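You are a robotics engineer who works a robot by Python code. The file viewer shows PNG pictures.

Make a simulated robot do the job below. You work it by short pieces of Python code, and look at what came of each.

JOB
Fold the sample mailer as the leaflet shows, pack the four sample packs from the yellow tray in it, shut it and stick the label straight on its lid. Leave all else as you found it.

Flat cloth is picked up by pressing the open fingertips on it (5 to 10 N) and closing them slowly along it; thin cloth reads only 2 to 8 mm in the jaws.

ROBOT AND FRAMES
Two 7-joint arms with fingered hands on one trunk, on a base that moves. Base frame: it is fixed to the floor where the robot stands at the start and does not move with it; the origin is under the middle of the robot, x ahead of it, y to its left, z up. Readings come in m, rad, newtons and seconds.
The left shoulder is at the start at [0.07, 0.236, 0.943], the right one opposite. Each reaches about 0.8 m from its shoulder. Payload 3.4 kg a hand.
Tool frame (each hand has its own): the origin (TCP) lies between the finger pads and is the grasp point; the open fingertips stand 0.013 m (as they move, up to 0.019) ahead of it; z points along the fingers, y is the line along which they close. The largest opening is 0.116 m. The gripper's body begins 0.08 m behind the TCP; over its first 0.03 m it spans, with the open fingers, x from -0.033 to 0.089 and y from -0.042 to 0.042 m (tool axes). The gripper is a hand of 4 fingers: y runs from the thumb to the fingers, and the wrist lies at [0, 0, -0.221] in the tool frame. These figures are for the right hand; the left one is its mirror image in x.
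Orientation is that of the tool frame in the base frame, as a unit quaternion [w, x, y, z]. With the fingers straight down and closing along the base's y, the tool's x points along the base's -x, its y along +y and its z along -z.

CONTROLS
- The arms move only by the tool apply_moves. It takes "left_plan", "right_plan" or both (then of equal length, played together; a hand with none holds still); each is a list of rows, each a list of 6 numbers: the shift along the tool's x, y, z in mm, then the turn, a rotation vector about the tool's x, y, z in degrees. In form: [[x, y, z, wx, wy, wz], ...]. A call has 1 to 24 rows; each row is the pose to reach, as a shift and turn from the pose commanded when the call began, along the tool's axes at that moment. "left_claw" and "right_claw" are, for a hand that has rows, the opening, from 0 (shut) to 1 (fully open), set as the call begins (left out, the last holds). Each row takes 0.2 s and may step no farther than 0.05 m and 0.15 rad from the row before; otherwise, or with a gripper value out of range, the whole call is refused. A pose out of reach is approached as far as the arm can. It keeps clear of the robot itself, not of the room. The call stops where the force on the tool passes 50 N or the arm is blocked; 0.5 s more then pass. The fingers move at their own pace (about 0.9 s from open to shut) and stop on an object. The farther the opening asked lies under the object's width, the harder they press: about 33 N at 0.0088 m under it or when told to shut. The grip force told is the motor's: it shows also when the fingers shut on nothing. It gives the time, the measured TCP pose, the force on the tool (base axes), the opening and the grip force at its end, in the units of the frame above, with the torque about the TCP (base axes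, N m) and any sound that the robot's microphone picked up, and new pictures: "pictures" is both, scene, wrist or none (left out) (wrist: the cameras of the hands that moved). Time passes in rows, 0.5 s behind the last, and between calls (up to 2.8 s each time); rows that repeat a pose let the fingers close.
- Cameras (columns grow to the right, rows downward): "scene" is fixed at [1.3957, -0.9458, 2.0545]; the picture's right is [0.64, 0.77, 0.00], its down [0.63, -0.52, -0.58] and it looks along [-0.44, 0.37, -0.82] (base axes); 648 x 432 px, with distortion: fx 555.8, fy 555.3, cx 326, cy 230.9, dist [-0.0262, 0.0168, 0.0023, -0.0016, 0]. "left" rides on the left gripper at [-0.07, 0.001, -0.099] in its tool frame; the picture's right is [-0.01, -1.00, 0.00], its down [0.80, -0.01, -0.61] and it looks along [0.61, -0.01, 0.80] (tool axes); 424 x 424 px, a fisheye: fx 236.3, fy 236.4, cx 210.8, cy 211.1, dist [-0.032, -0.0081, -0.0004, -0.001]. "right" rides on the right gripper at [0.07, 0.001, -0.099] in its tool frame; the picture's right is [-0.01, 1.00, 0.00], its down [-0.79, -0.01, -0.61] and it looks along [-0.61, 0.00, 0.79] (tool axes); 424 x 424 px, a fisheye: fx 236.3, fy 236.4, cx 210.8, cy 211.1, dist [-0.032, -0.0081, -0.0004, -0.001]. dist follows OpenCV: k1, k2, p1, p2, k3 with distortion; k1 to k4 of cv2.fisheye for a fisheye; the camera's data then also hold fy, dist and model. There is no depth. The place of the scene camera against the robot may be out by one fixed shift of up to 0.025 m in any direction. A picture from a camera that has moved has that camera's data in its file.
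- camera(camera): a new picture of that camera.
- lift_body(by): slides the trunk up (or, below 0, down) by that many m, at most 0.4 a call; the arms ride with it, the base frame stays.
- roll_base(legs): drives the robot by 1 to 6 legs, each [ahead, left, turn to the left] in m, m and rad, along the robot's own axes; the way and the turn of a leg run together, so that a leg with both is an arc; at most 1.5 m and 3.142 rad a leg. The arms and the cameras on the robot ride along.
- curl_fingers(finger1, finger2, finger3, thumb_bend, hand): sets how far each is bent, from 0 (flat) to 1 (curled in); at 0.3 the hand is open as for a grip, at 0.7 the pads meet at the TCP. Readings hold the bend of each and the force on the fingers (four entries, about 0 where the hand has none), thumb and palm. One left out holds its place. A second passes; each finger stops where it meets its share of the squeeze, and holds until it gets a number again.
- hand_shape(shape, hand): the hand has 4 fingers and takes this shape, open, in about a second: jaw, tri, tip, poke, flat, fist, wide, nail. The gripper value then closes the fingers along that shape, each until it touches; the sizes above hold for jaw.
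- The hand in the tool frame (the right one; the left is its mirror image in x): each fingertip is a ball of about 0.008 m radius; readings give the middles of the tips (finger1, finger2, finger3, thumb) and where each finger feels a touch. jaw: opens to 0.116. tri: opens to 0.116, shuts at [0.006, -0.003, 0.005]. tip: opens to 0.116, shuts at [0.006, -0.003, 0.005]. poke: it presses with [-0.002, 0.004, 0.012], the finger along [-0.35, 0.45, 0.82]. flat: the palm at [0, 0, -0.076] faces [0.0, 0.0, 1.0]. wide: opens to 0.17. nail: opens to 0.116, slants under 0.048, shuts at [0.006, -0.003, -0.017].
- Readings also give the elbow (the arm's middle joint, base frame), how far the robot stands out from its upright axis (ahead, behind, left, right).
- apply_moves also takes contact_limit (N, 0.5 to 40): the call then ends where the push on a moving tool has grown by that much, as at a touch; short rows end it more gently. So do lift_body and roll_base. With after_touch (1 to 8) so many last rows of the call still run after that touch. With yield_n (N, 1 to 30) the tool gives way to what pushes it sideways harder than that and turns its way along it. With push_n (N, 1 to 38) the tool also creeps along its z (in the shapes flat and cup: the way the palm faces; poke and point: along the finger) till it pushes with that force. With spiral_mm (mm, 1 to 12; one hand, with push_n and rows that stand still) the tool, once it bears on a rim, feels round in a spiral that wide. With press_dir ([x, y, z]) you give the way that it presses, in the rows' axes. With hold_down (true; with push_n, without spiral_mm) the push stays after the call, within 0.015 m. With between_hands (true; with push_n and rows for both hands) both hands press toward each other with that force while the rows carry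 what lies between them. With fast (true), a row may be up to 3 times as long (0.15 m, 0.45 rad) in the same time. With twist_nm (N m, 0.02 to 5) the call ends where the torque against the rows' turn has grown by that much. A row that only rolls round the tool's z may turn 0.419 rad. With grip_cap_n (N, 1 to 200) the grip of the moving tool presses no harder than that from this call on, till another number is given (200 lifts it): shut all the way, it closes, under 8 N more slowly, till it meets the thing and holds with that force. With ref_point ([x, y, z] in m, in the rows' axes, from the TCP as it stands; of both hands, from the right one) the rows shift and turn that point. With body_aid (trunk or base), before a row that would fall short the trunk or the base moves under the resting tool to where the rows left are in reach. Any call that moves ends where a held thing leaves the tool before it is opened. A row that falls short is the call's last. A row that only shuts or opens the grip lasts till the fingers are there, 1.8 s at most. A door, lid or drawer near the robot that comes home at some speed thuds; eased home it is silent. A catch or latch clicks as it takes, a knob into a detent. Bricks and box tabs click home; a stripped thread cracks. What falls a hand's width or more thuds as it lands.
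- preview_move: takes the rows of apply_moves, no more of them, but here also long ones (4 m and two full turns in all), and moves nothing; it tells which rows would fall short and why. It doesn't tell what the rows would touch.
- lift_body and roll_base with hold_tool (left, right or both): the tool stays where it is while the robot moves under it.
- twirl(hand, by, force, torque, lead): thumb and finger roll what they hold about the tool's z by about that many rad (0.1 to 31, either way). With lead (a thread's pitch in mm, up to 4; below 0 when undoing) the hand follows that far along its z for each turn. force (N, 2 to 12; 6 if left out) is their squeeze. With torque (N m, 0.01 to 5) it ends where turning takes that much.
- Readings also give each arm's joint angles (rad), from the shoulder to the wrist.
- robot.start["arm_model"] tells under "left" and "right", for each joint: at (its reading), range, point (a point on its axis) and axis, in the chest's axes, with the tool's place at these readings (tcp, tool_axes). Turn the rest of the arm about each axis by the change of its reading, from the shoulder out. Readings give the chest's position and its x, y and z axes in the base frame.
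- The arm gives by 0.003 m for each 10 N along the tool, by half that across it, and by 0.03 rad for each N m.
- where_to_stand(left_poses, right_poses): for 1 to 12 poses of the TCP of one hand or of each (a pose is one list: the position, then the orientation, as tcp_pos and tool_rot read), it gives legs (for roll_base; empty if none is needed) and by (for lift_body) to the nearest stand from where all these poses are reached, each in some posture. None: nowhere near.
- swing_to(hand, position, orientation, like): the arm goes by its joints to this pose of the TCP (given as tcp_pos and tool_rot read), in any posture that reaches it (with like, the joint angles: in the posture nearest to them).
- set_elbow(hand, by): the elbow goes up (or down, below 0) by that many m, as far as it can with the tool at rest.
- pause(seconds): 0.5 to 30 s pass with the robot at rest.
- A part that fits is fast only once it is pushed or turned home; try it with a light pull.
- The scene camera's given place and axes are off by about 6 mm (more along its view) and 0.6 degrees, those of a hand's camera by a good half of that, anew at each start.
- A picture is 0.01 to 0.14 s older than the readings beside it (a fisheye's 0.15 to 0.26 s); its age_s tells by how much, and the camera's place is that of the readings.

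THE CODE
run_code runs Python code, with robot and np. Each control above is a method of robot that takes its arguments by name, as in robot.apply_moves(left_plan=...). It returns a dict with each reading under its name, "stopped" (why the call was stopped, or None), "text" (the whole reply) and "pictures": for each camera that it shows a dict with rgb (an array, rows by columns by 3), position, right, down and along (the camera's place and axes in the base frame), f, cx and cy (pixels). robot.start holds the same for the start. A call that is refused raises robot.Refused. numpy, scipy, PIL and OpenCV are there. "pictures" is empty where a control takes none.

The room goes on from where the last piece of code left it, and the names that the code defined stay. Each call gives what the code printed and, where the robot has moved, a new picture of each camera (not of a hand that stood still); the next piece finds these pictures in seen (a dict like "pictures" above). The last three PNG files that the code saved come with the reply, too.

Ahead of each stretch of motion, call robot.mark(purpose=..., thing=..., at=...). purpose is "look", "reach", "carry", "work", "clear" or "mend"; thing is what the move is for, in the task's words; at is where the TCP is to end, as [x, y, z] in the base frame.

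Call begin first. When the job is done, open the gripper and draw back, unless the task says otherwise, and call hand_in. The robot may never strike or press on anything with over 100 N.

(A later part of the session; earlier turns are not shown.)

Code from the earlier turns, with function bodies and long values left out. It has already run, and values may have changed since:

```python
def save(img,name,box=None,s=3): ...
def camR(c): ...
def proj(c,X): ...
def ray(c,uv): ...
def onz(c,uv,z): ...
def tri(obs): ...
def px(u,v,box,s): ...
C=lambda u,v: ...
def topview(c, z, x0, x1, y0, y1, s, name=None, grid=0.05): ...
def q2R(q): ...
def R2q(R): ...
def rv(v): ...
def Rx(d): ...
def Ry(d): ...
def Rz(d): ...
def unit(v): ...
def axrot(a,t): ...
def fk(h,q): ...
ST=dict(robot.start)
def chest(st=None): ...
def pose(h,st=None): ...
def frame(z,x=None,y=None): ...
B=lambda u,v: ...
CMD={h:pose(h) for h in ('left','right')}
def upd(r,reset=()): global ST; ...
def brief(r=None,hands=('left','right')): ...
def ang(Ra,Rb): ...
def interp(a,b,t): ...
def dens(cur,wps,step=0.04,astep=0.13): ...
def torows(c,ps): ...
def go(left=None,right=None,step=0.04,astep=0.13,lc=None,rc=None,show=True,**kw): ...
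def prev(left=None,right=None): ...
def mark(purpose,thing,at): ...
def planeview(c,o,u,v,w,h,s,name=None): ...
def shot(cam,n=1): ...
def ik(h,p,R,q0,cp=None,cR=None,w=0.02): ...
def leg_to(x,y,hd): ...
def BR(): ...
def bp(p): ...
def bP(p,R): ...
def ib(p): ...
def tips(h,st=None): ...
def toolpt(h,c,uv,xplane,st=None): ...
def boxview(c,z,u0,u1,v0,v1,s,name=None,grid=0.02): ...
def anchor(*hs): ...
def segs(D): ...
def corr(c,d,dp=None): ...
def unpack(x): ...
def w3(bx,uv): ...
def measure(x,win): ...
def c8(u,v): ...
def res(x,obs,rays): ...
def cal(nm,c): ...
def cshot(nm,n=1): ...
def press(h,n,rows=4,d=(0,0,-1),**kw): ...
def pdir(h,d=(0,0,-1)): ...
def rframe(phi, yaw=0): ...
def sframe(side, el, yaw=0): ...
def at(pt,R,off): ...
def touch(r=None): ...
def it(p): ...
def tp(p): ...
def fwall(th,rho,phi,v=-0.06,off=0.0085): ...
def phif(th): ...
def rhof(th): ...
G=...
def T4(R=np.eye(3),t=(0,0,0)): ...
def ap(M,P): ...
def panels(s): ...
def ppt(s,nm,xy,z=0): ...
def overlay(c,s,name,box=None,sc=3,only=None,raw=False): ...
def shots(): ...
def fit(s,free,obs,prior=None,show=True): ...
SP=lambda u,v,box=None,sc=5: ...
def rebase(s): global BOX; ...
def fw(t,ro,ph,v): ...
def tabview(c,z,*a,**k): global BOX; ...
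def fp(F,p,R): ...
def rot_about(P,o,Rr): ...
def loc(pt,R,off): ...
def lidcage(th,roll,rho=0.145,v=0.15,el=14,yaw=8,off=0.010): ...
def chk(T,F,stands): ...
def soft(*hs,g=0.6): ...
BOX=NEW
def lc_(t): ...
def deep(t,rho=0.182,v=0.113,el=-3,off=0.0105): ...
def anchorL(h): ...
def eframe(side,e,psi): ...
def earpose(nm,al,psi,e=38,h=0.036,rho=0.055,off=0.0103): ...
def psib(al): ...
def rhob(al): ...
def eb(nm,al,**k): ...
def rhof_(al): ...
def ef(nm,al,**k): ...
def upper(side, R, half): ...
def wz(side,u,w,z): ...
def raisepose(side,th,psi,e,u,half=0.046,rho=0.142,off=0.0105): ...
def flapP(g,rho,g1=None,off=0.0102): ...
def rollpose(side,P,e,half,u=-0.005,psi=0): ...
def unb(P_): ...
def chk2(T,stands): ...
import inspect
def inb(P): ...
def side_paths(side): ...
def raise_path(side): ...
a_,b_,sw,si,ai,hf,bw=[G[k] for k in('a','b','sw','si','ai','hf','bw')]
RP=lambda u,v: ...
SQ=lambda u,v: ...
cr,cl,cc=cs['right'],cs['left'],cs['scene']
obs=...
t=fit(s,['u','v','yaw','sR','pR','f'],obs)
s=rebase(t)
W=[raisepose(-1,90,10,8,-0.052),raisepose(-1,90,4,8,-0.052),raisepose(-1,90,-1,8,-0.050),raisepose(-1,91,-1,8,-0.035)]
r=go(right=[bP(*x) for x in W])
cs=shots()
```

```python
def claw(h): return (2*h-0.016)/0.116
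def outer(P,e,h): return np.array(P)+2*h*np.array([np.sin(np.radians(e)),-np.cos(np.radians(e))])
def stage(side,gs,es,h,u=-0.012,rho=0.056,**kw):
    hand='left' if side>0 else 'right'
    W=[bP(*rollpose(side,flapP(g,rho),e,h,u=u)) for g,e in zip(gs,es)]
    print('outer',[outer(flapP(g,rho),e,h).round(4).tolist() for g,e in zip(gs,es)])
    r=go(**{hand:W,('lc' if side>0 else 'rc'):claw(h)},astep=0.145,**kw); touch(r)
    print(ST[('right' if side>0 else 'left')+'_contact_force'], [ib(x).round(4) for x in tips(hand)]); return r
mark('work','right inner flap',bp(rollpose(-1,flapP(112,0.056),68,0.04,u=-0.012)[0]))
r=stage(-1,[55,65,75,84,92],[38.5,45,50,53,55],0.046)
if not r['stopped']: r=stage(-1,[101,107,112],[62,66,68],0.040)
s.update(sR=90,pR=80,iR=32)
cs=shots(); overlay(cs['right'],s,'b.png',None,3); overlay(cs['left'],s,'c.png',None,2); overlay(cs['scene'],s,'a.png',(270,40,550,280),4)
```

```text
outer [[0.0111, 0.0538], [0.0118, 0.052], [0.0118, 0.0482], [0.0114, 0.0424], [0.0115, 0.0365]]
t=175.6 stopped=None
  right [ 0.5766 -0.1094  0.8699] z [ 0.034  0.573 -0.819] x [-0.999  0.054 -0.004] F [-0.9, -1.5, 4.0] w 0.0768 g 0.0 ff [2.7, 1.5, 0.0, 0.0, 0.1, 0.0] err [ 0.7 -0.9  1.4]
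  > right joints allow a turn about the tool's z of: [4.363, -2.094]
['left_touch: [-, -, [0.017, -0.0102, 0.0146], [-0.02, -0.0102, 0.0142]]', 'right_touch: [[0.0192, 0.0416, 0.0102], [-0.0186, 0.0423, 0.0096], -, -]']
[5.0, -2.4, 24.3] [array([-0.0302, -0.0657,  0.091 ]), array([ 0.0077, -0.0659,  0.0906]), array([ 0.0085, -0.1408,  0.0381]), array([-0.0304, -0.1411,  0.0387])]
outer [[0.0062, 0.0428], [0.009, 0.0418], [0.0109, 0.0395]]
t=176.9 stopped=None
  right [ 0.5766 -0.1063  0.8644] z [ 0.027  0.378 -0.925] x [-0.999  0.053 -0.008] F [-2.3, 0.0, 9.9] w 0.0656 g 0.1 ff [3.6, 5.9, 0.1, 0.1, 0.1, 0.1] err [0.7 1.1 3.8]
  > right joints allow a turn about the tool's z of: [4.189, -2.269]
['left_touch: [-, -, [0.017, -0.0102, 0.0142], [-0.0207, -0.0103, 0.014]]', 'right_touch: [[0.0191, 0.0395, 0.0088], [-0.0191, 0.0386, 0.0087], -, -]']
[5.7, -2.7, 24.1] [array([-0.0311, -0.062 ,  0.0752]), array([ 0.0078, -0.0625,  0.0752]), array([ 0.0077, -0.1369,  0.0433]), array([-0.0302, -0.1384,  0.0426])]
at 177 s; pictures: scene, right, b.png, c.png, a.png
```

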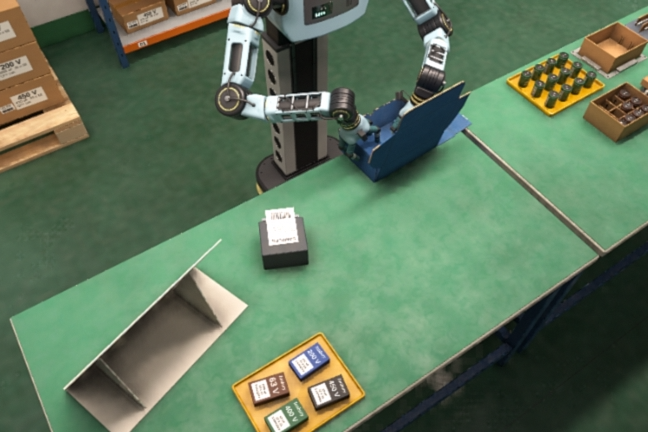

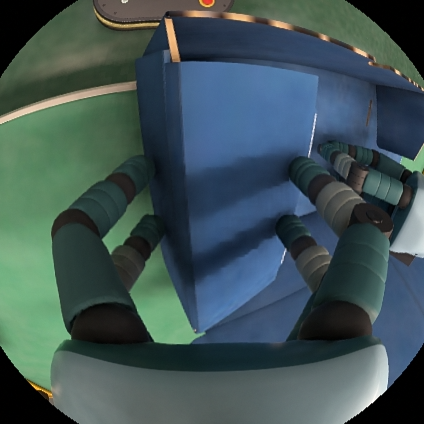

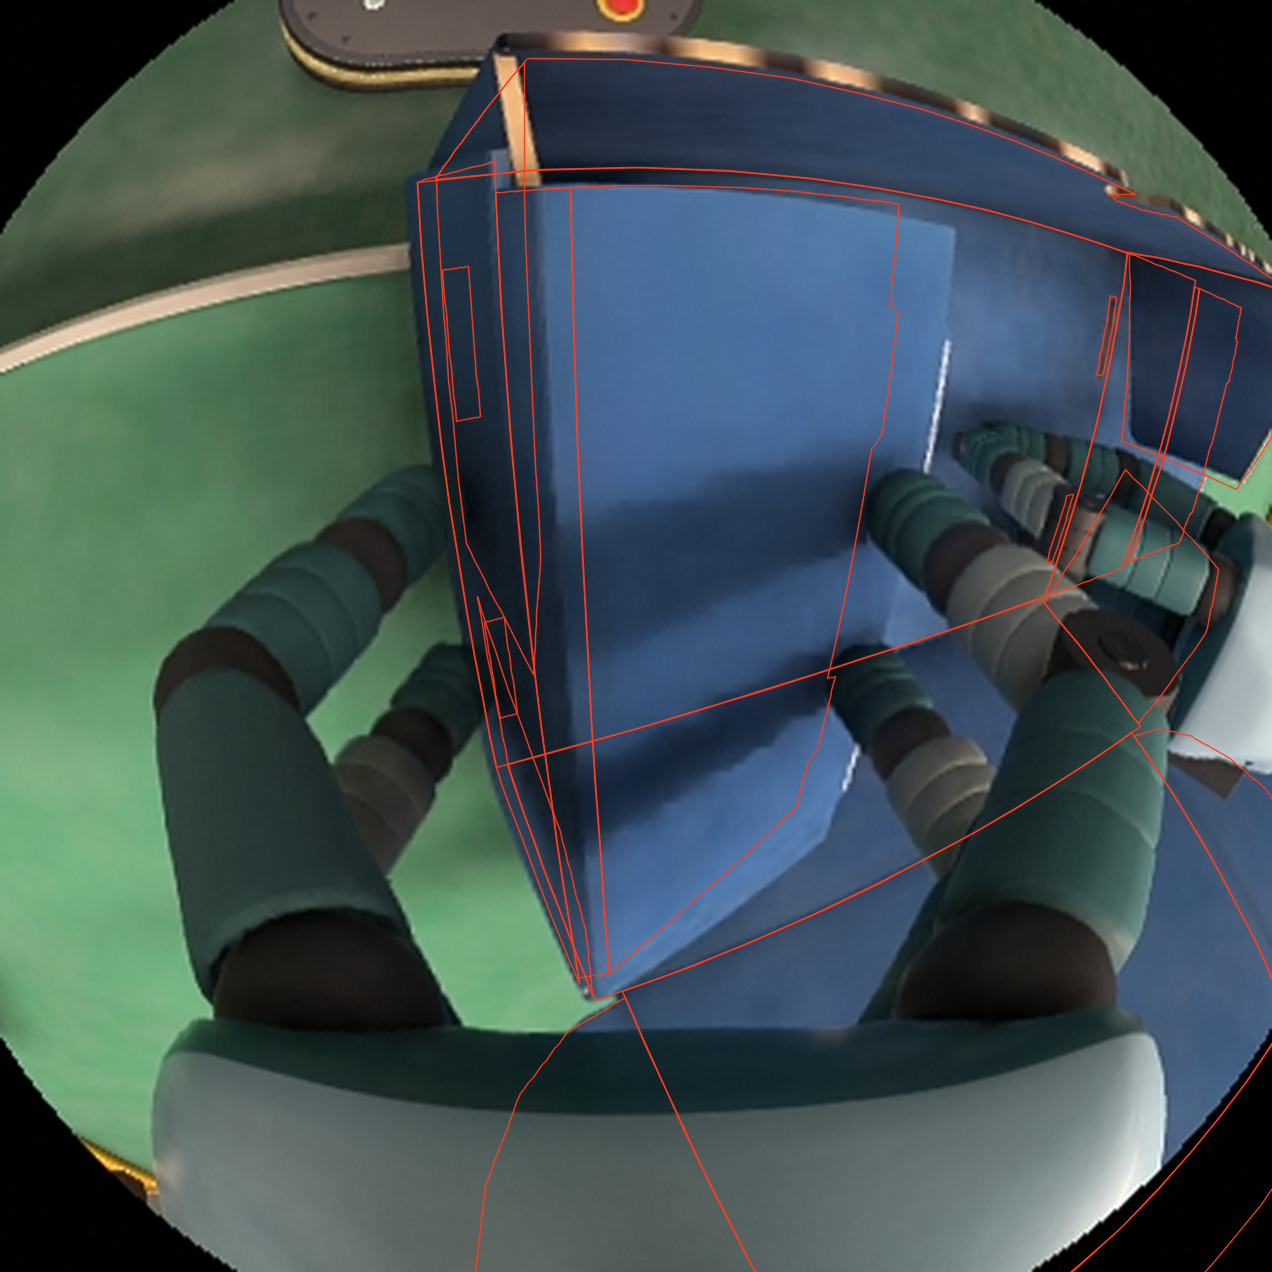

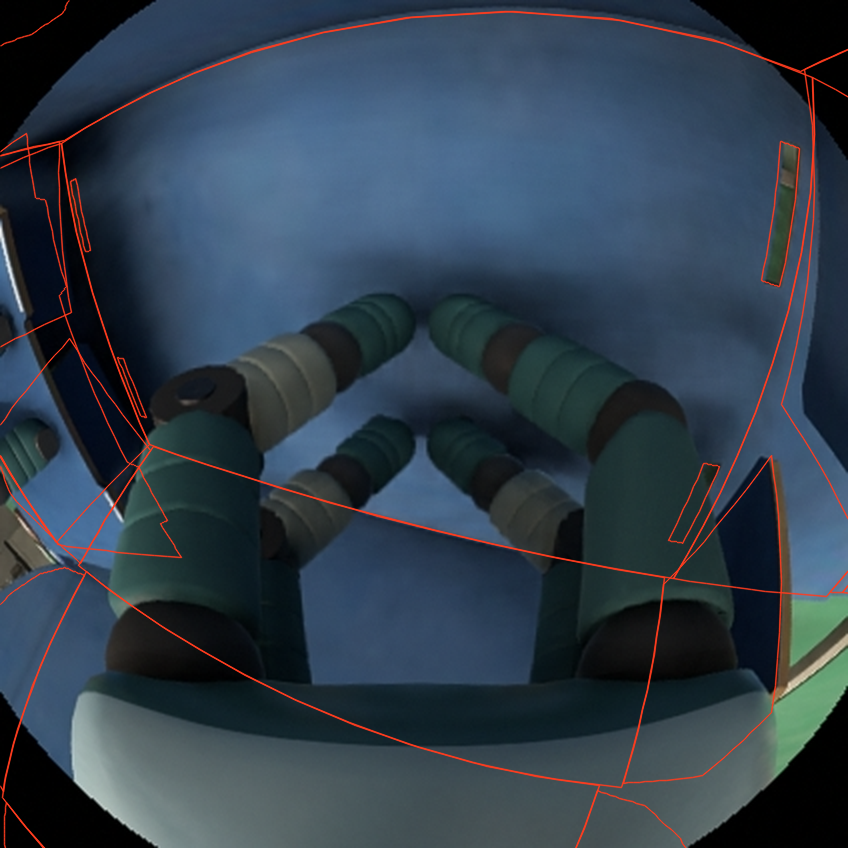

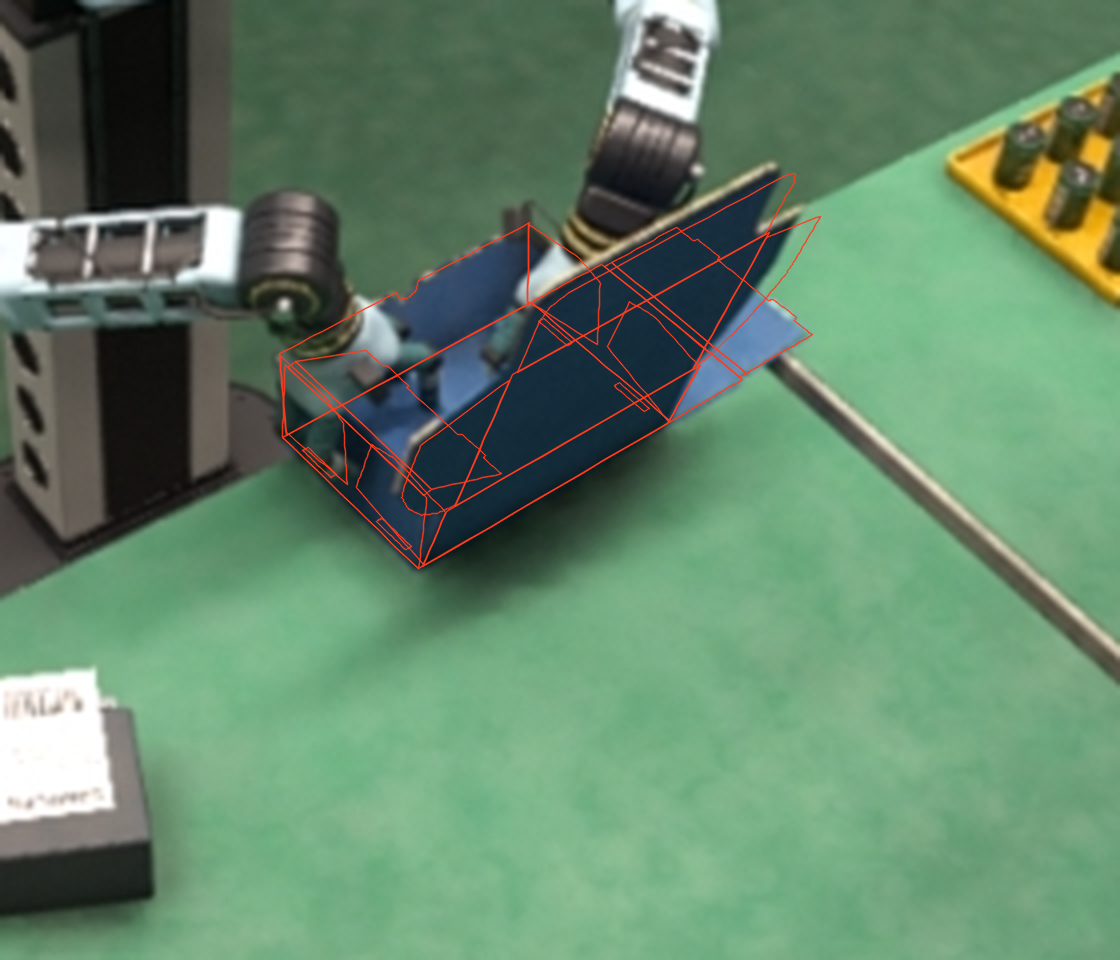

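```python
overlay(cs['right'],s,'b.png',(120,0,340,130),6,raw=True); overlay(cs['right'],s,'c.png',(150,220,310,350),8,raw=True); overlay(cs['left'],s,'a.png',(0,50,120,330),4,raw=True)
```

```text
at 177 s; pictures: b.png, c.png, a.png
```

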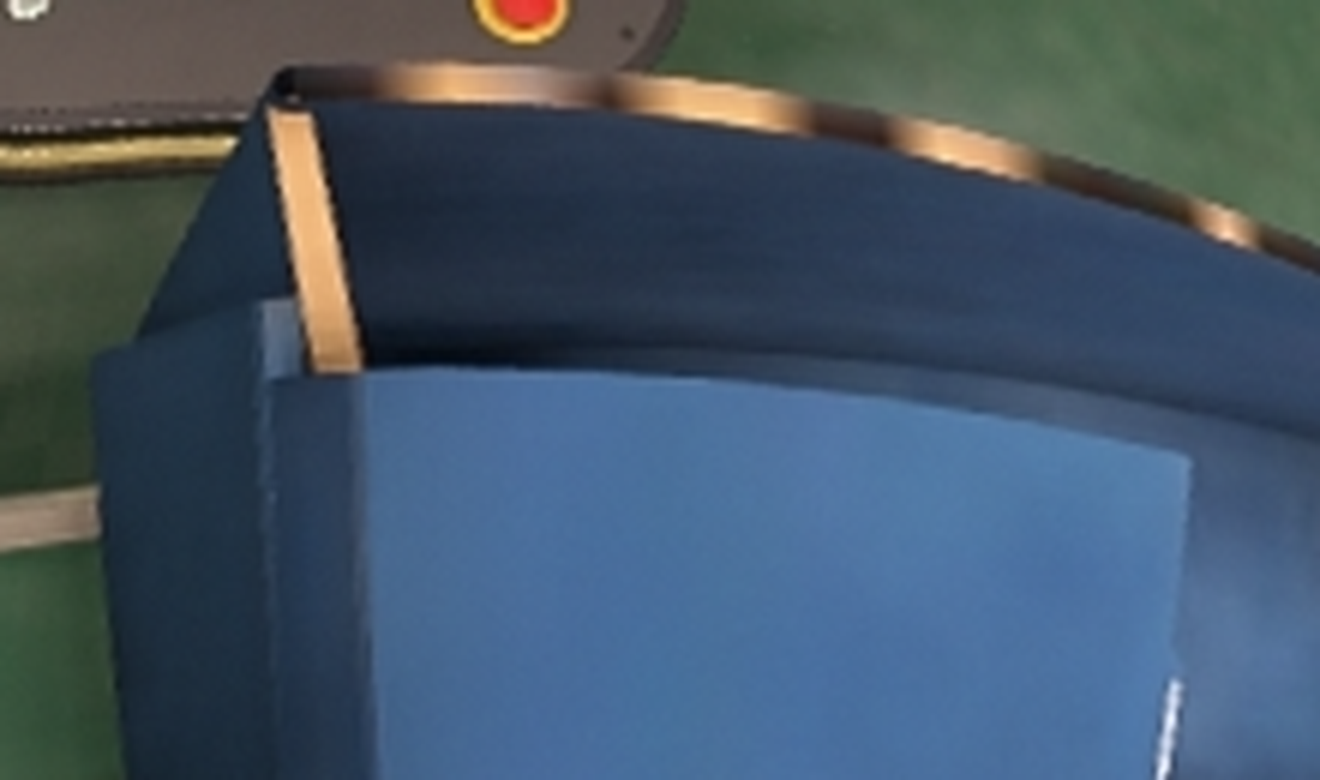

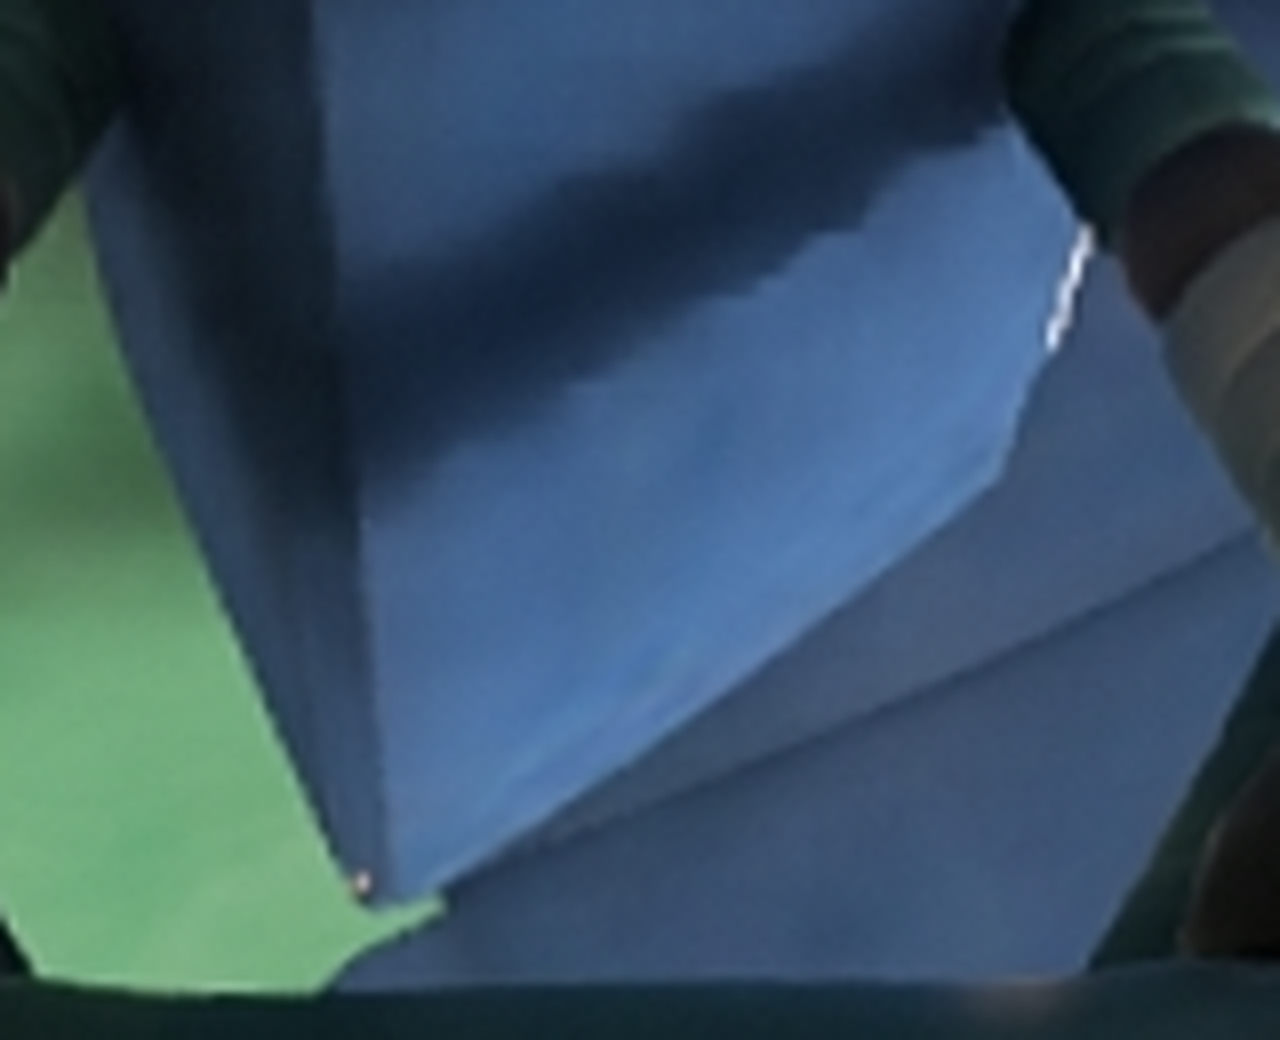

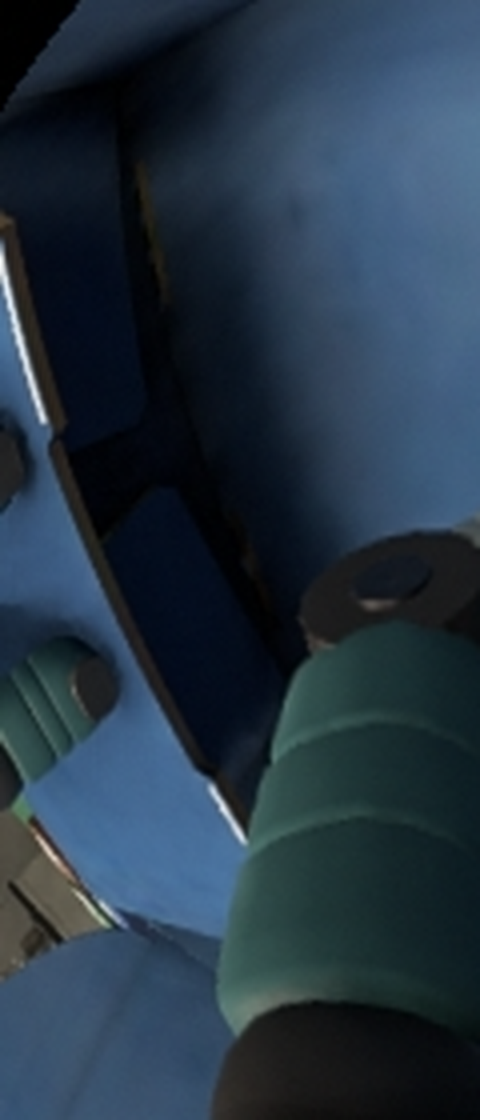

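```python
cr,cl,cc=cs['right'],cs['left'],cs['scene']
B1=lambda u,v:px(u,v,(120,0),6); B2=lambda u,v:px(u,v,(150,220),8); S4=lambda u,v:px(u,v,(270,40),4); L4=lambda u,v:px(u,v,(0,50),4)
st_=G['st']
obs=[(cr,'f',(hf,bw),B1(290,84)),(cr,'fR',[(0,-0.0775),(0.056,-0.074)],B1(338,373)),(cr,'sR',(sw,-a_),B1(280,300)),(cr,'sR',(0,-a_),B1(105,360)),(cr,'pR',(0,-ai),B1(282,378)),(cr,'pR',(st_,-ai),B1(368,374)),(cr,'iR',(si,-ai),B1(1188,459)),(cr,'iR',(si,ai),B2(1000,475)),
(cl,'iR',(si,-0.03),L4(55,438)),(cl,'iR',(si,0.03),L4(200,768)),(cl,'fR',(0.08,-0.003),L4(141,415)),(cl,'bR',(0.08,0.003),L4(172,487)),
(cc,'t',(0.06,-0.1127),S4(779,168)),(cc,'base',(a_,-b_),S4(419,568))]
t=fit(dict(s,b=81),['f','b','sR','pR','iR','fR','bR','v'],obs)
overlay(cr,t,'b.png',None,3); overlay(cl,t,'c.png',None,2); overlay(cc,t,'a.png',(270,40,550,280),4)
print({k:v for k,v in ST.items() if 'torque' in k})
```

```text
{'f': 79.7933, 'b': 77.2408, 'sR': 91.5529, 'pR': 28.4997, 'iR': 75.237, 'fR': 94.1517, 'bR': 100.8025, 'v': -0.0015}
res [  2.2  -0.3  -0.6  -0.1   3.8  -1.    1.   -0.1   1.    3.7   0.6  -1.2  -5.   -1.9   0.6  -2.3   0.3   0.3   2.1   1.5   2.8   0.   -0.1 -59.9  37.5  -0.6
   0.3]
{'left_torque': [0.12, 0.14, 0.05], 'right_torque': [0.38, -0.11, 0.09]}
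at 177 s; pictures: b.png, c.png, a.png
```

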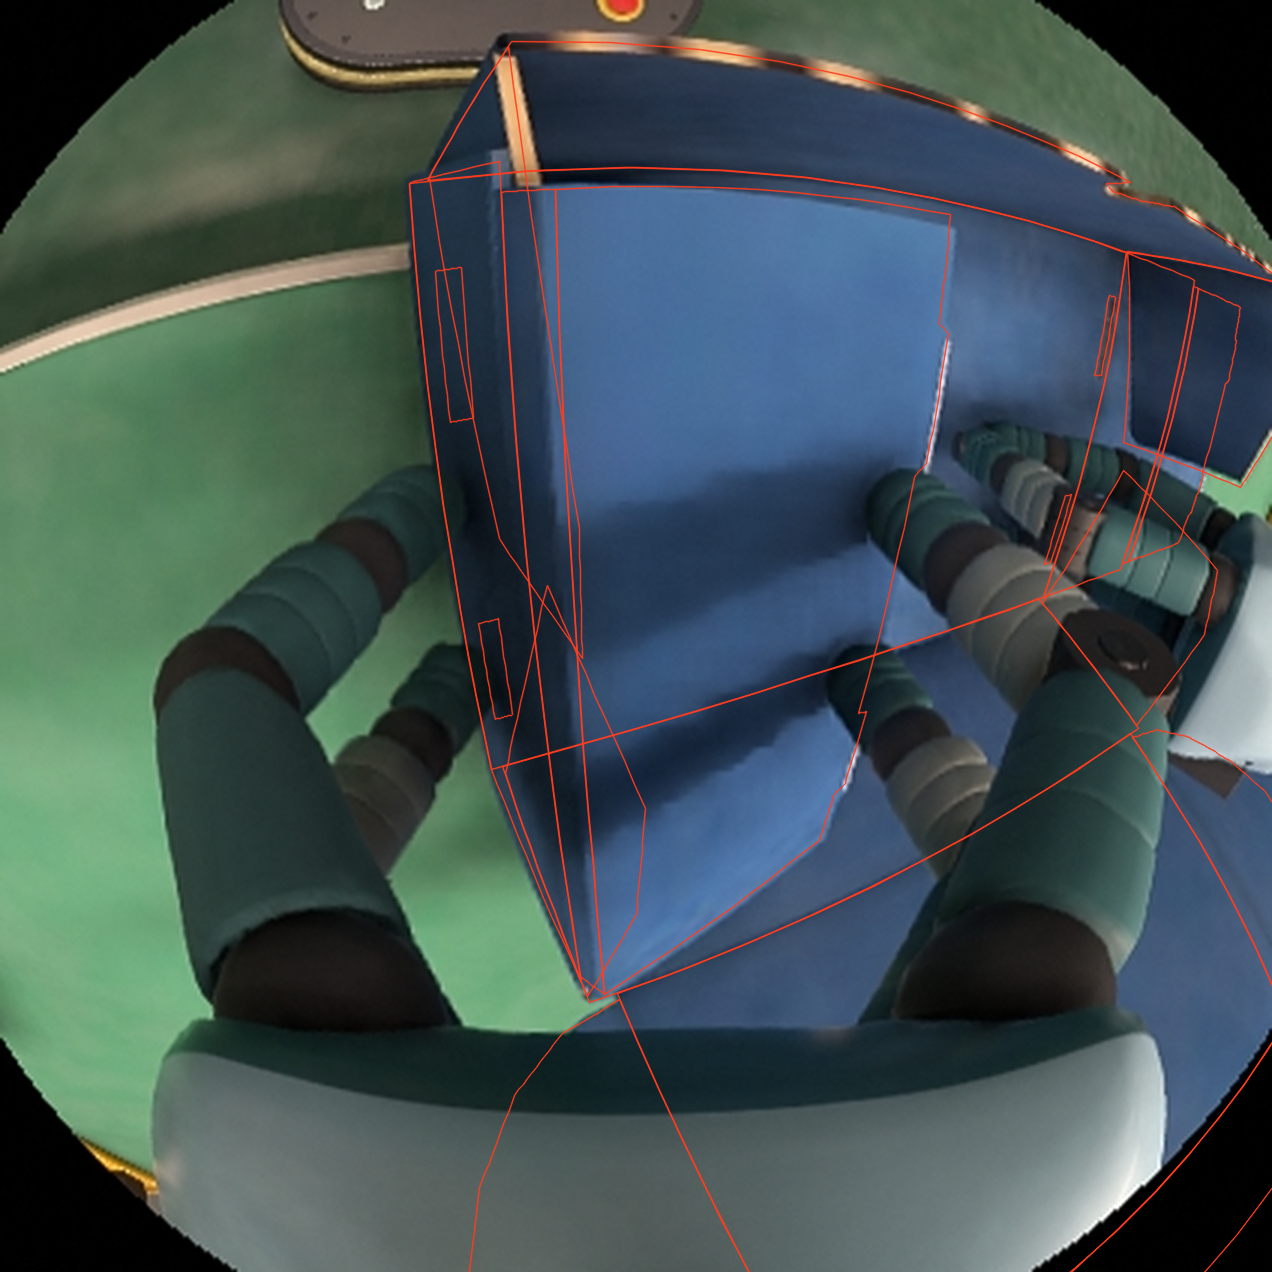

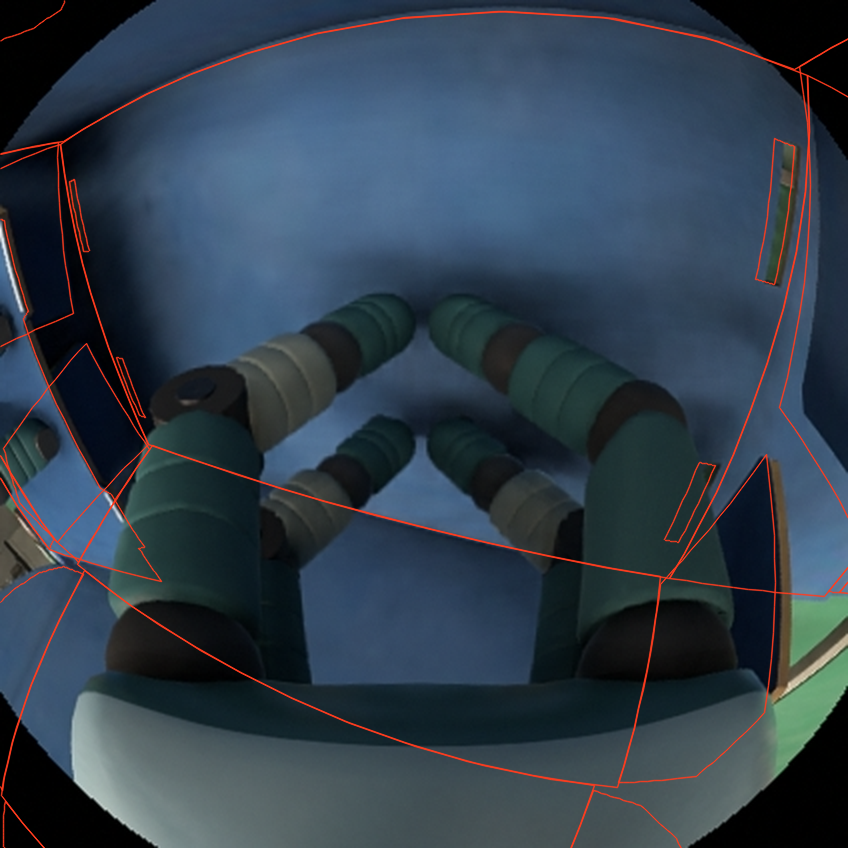

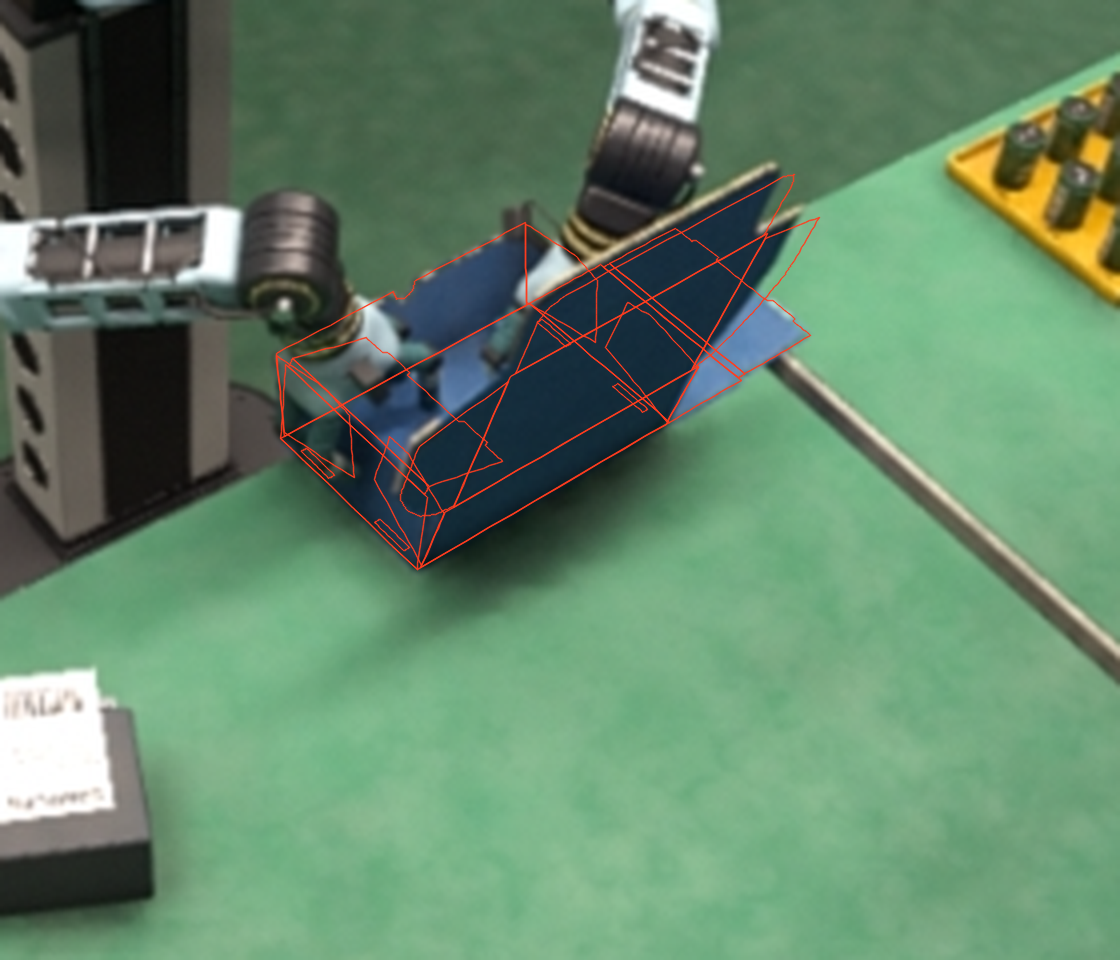

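```python
s=dict(t,b=80,v=-0.0005); s=rebase(s)
anchorL('left'); print(inb(CMD['left']))
Le=eframe(1,87,0)
Lw=[bP([0.006,0.04,0.065],eframe(1,74,0)),bP([0.003,0.07,0.105],eframe(1,80,0)),bP([0,0.118,0.11],eframe(1,86,0)),bP([0,0.128,0.08],Le),bP([0,0.128,0.042],Le)]
prev(left=Lw+[bP([0,0.126,0.028],Le)])
for nm in('fL','bL'):
    M,pl=panels(s)[nm]; print(nm,[ib(q).round(4).tolist() for q in ap(M,np.c_[np.array(pl),np.zeros(len(pl))])])
```

```text
[0.009 0.04  0.01 ]
every row is in reach
left fingertips at the last pose, as now bent (base frame): [[0.581, 0.115, 0.823], [0.619, 0.112, 0.822], [0.62, 0.13, 0.821], [0.582, 0.133, 0.823]]
fL [[-0.0839, 0.1249, 0.005], [-0.0051, 0.1277, 0.0191], [-0.0156, 0.1277, 0.0772], [-0.0413, 0.1269, 0.0848], [-0.0971, 0.1249, 0.0783]]
bL [[0.0839, 0.1249, 0.005], [0.0051, 0.1277, 0.0189], [0.0153, 0.1277, 0.077], [0.041, 0.1269, 0.0846], [0.0969, 0.1249, 0.0783]]
at 177 s; pictures: scene
```

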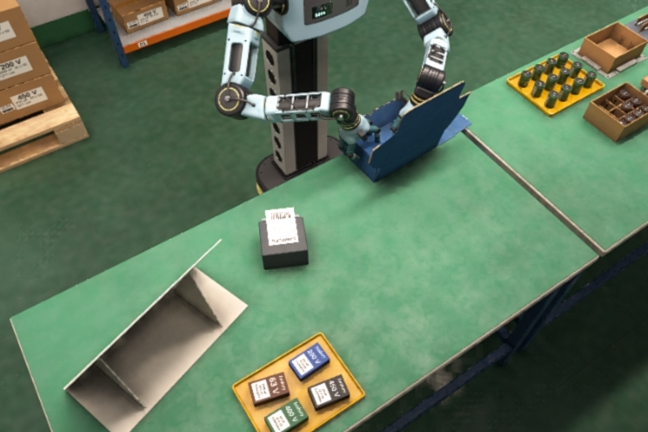

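```python
mark('reach','left ears (to pull the walls upright)',Lw[-1][0])
r=go(left=Lw,lc=0.032/0.116,step=[0.03,0.04,0.04,0.035,0.025]); brief(r,['right'])
cs=shots(); overlay(cs['right'],s,'b.png',None,2); overlay(cs['left'],s,'c.png',None,3); print([ib(x).round(4) for x in tips('left')])
```

```text
t=179.9 stopped=None
  left [0.6008 0.1233 0.8416] z [-0.003 -0.054 -0.999] x [ 0.999 -0.054 -0.001] F [0.0, -1.4, 0.6] w 0.0321 g 0.0 ff [0.0, 0.1, 0.0, 0.0, 0.0, 0.1] err [ 0.4 -0.1 -1.9]
  > left joints allow a turn about the tool's z of: [2.618, -3.84]
t=179.9 stopped=None
  right [ 0.5777 -0.1046  0.8644] z [ 0.027  0.378 -0.925] x [-0.999  0.053 -0.008] F [-2.5, 1.8, 9.7] w 0.0647 g 0.0 ff [4.7, 4.9, 0.3, 0.0, 0.1, 0.0] err [1.8 2.8 3.8]
  > left joints allow a turn about the tool's z of: [2.618, -3.84]
[array([-0.0187,  0.1039,  0.0365]), array([0.0193, 0.1035, 0.0365]), array([0.0197, 0.1519, 0.0337]), array([-0.0168,  0.1531,  0.0338])]
at 180 s; pictures: scene, left, b.png, c.png
```

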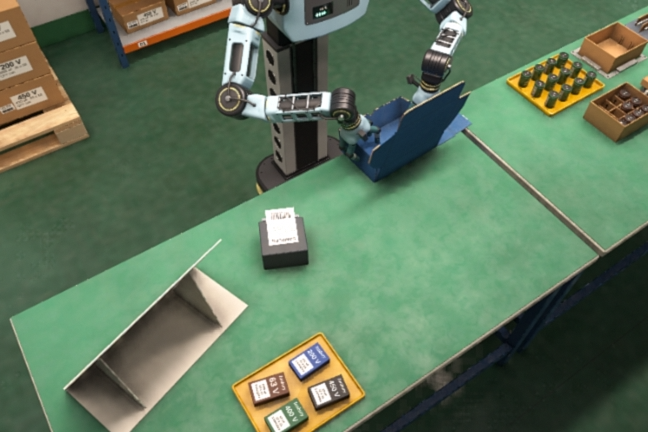

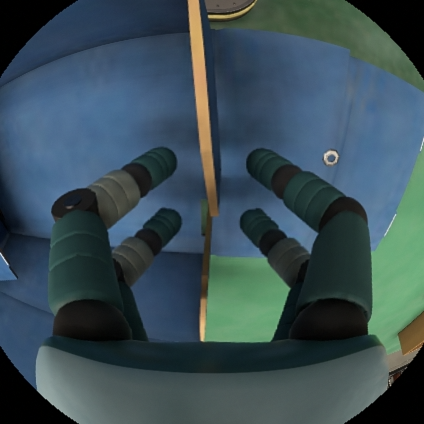

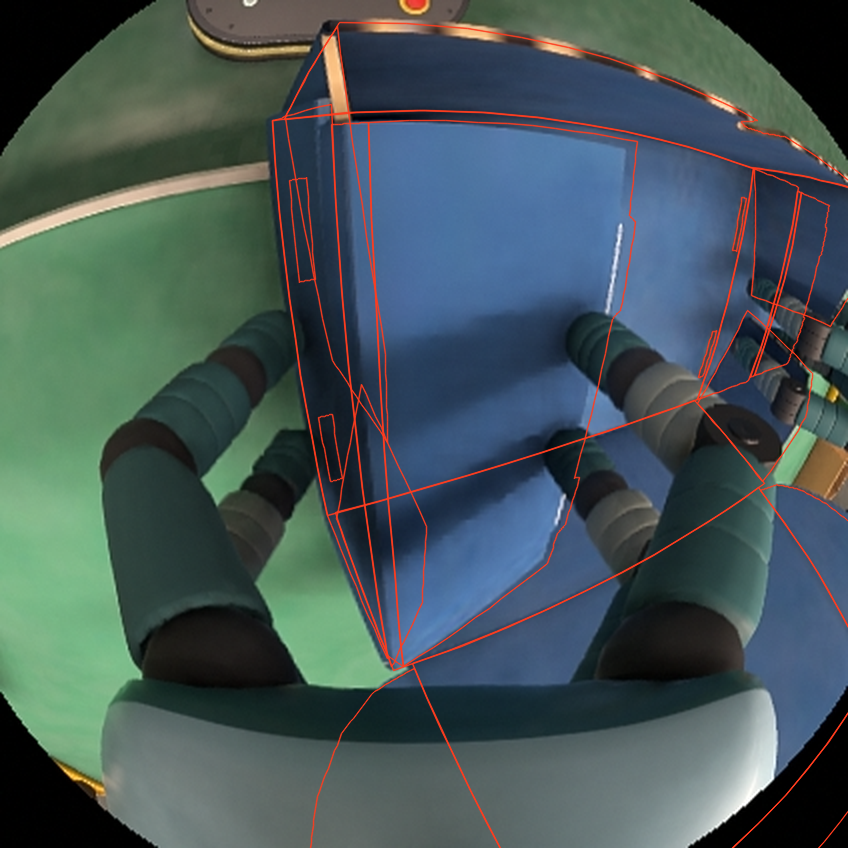

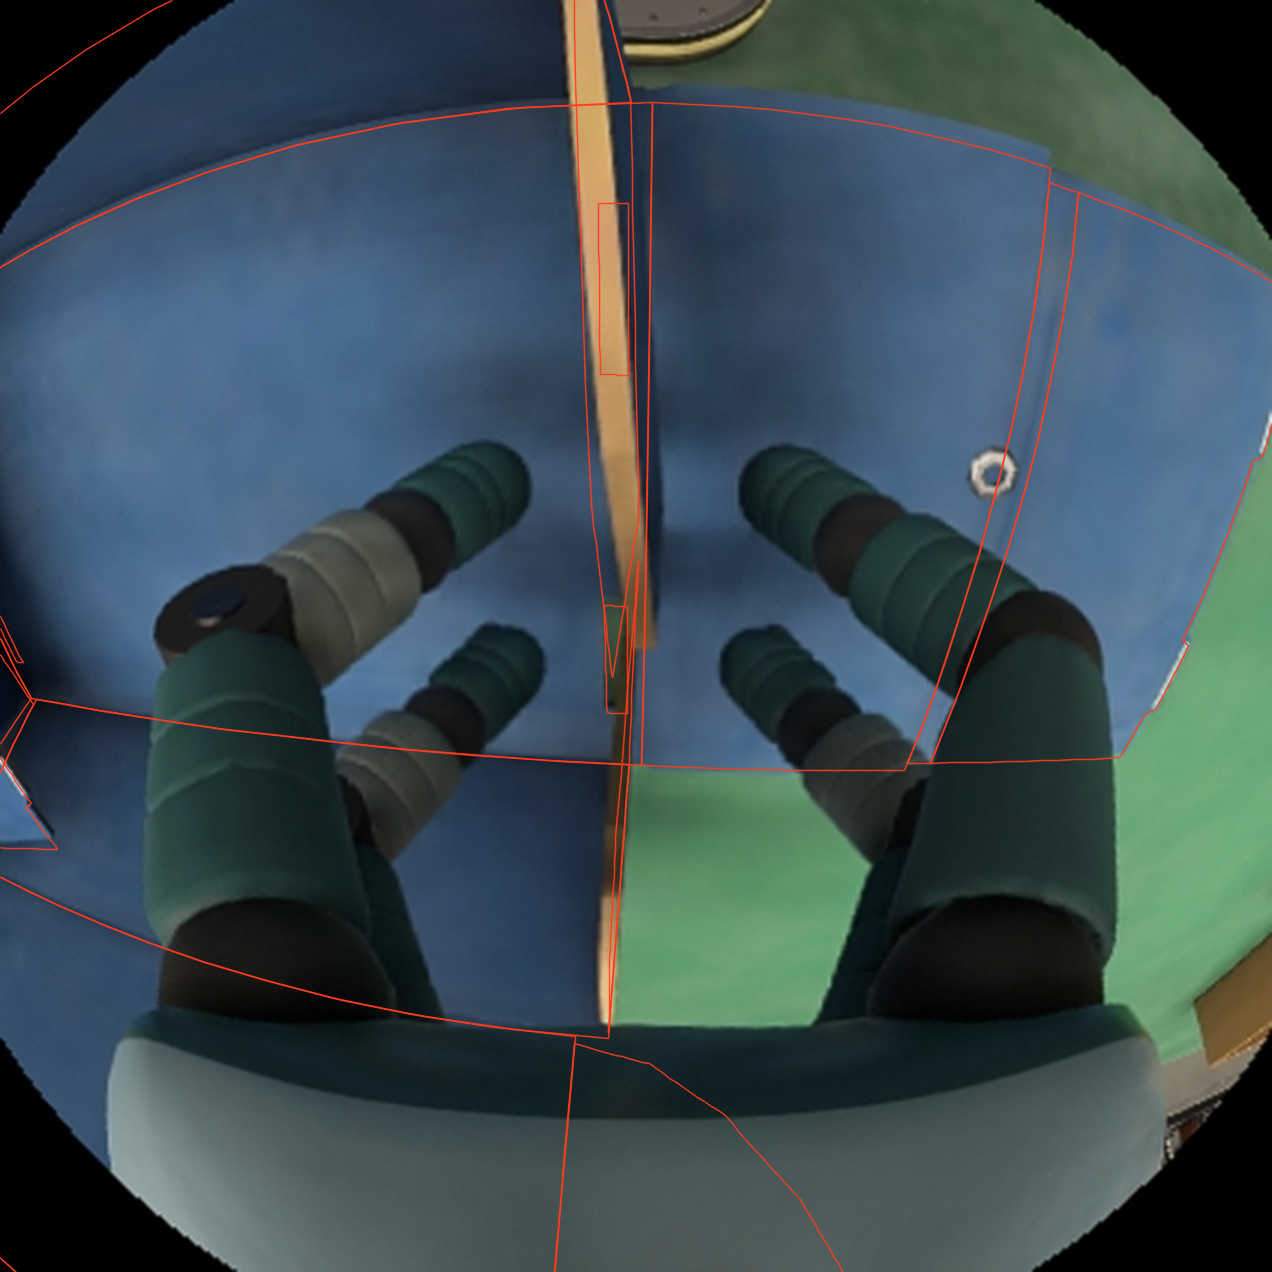

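```python
mark('work','left ears (pull the walls upright)',bp([0,0.127,0.028]))
r=go(left=[CMD['left']],lc=0,grip_cap_n=18); touch(r)
r=go(left=[bP([0,0.127,0.026],Le)],step=0.004,contact_limit=16); brief(r,['right']); touch(r)
print([ib(x).round(4) for x in tips('left')])
s.update(f=88,b=88)
cs=shots(); overlay(cs['right'],s,'b.png',None,3); overlay(cs['left'],s,'c.png',None,2); overlay(cs['scene'],s,'a.png',(270,40,550,280),4)
```

```text
t=181.7 stopped=None
  left [0.5998 0.1237 0.8407] z [-0.003 -0.054 -0.999] x [ 0.999 -0.054 -0.001] F [0.1, 0.2, -1.1] w 0.0002 g 18.3 ff [17.1, 15.9, 15.9, 0.0, 17.0, 0.0] err [-0.6  0.3 -2.8]
  > left joints allow a turn about the tool's z of: [2.618, -3.84]
['left_touch: [[-0.0189, 0.0009, 0.0048], [0.0186, 0.0004, 0.0047], [0.0178, -0.0035, 0.0045], [-0.0171, -0.0021, 0.0042]]', 'right_touch: [[0.019, 0.0356, 0.0085], [-0.0193, 0.0369, 0.0093], -, -]']
t=183.2 stopped=stopped in row 5 (left hand): the force on the tool changed by as much as was asked; the commanded pose now lies on the row's line, as far along as the tool got
  left [0.601  0.1231 0.8401] z [-0.003 -0.054 -0.999] x [ 0.999 -0.052 -0.001] F [-0.3, 1.3, 5.8] w 0.0008 g 17.4 ff [19.1, 18.3, 18.0, 0.1, 18.9, 0.0] err [0. 0. 0.]
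  > left joints allow a turn about the tool's z of: [2.618, -3.84]
  > stopped in row 5 (left hand): the force on the tool changed by as much as was asked; the commanded pose now lies on the row's line, as far along as the tool got
t=183.2 stopped=stopped in row 5 (left hand): the force on the tool changed by as much as was asked; the commanded pose now lies on the row's line, as far along as the tool got
  right [ 0.5769 -0.1072  0.8603] z [ 0.024  0.371 -0.929] x [-0.999  0.054 -0.004] F [0.5, -0.5, 0.9] w 0.0623 g 0.1 ff [0.7, 0.1, 0.2, 0.0, 0.6, 0.0] err [ 1.   0.2 -0.3]
  > left joints allow a turn about the tool's z of: [2.618, -3.84]
  > stopped in row 5 (left hand): the force on the tool changed by as much as was asked; the commanded pose now lies on the row's line, as far along as the tool got
['left_touch: [[-0.0195, 0.0003, 0.0036], [0.019, -0.0008, 0.0041], [0.0175, -0.0028, 0.0044], [-0.0183, -0.0019, 0.0038]]', 'right_touch: [[0.0195, 0.033, 0.0099], -, -, [0.0186, -0.0331, 0.0067]]']
[array([-0.0186,  0.1217,  0.0349]), array([0.0197, 0.1224, 0.0348]), array([0.0195, 0.1357, 0.0342]), array([-0.0174,  0.1343,  0.0343])]
at 183 s; pictures: scene, right, left, b.png, c.png, a.png
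```

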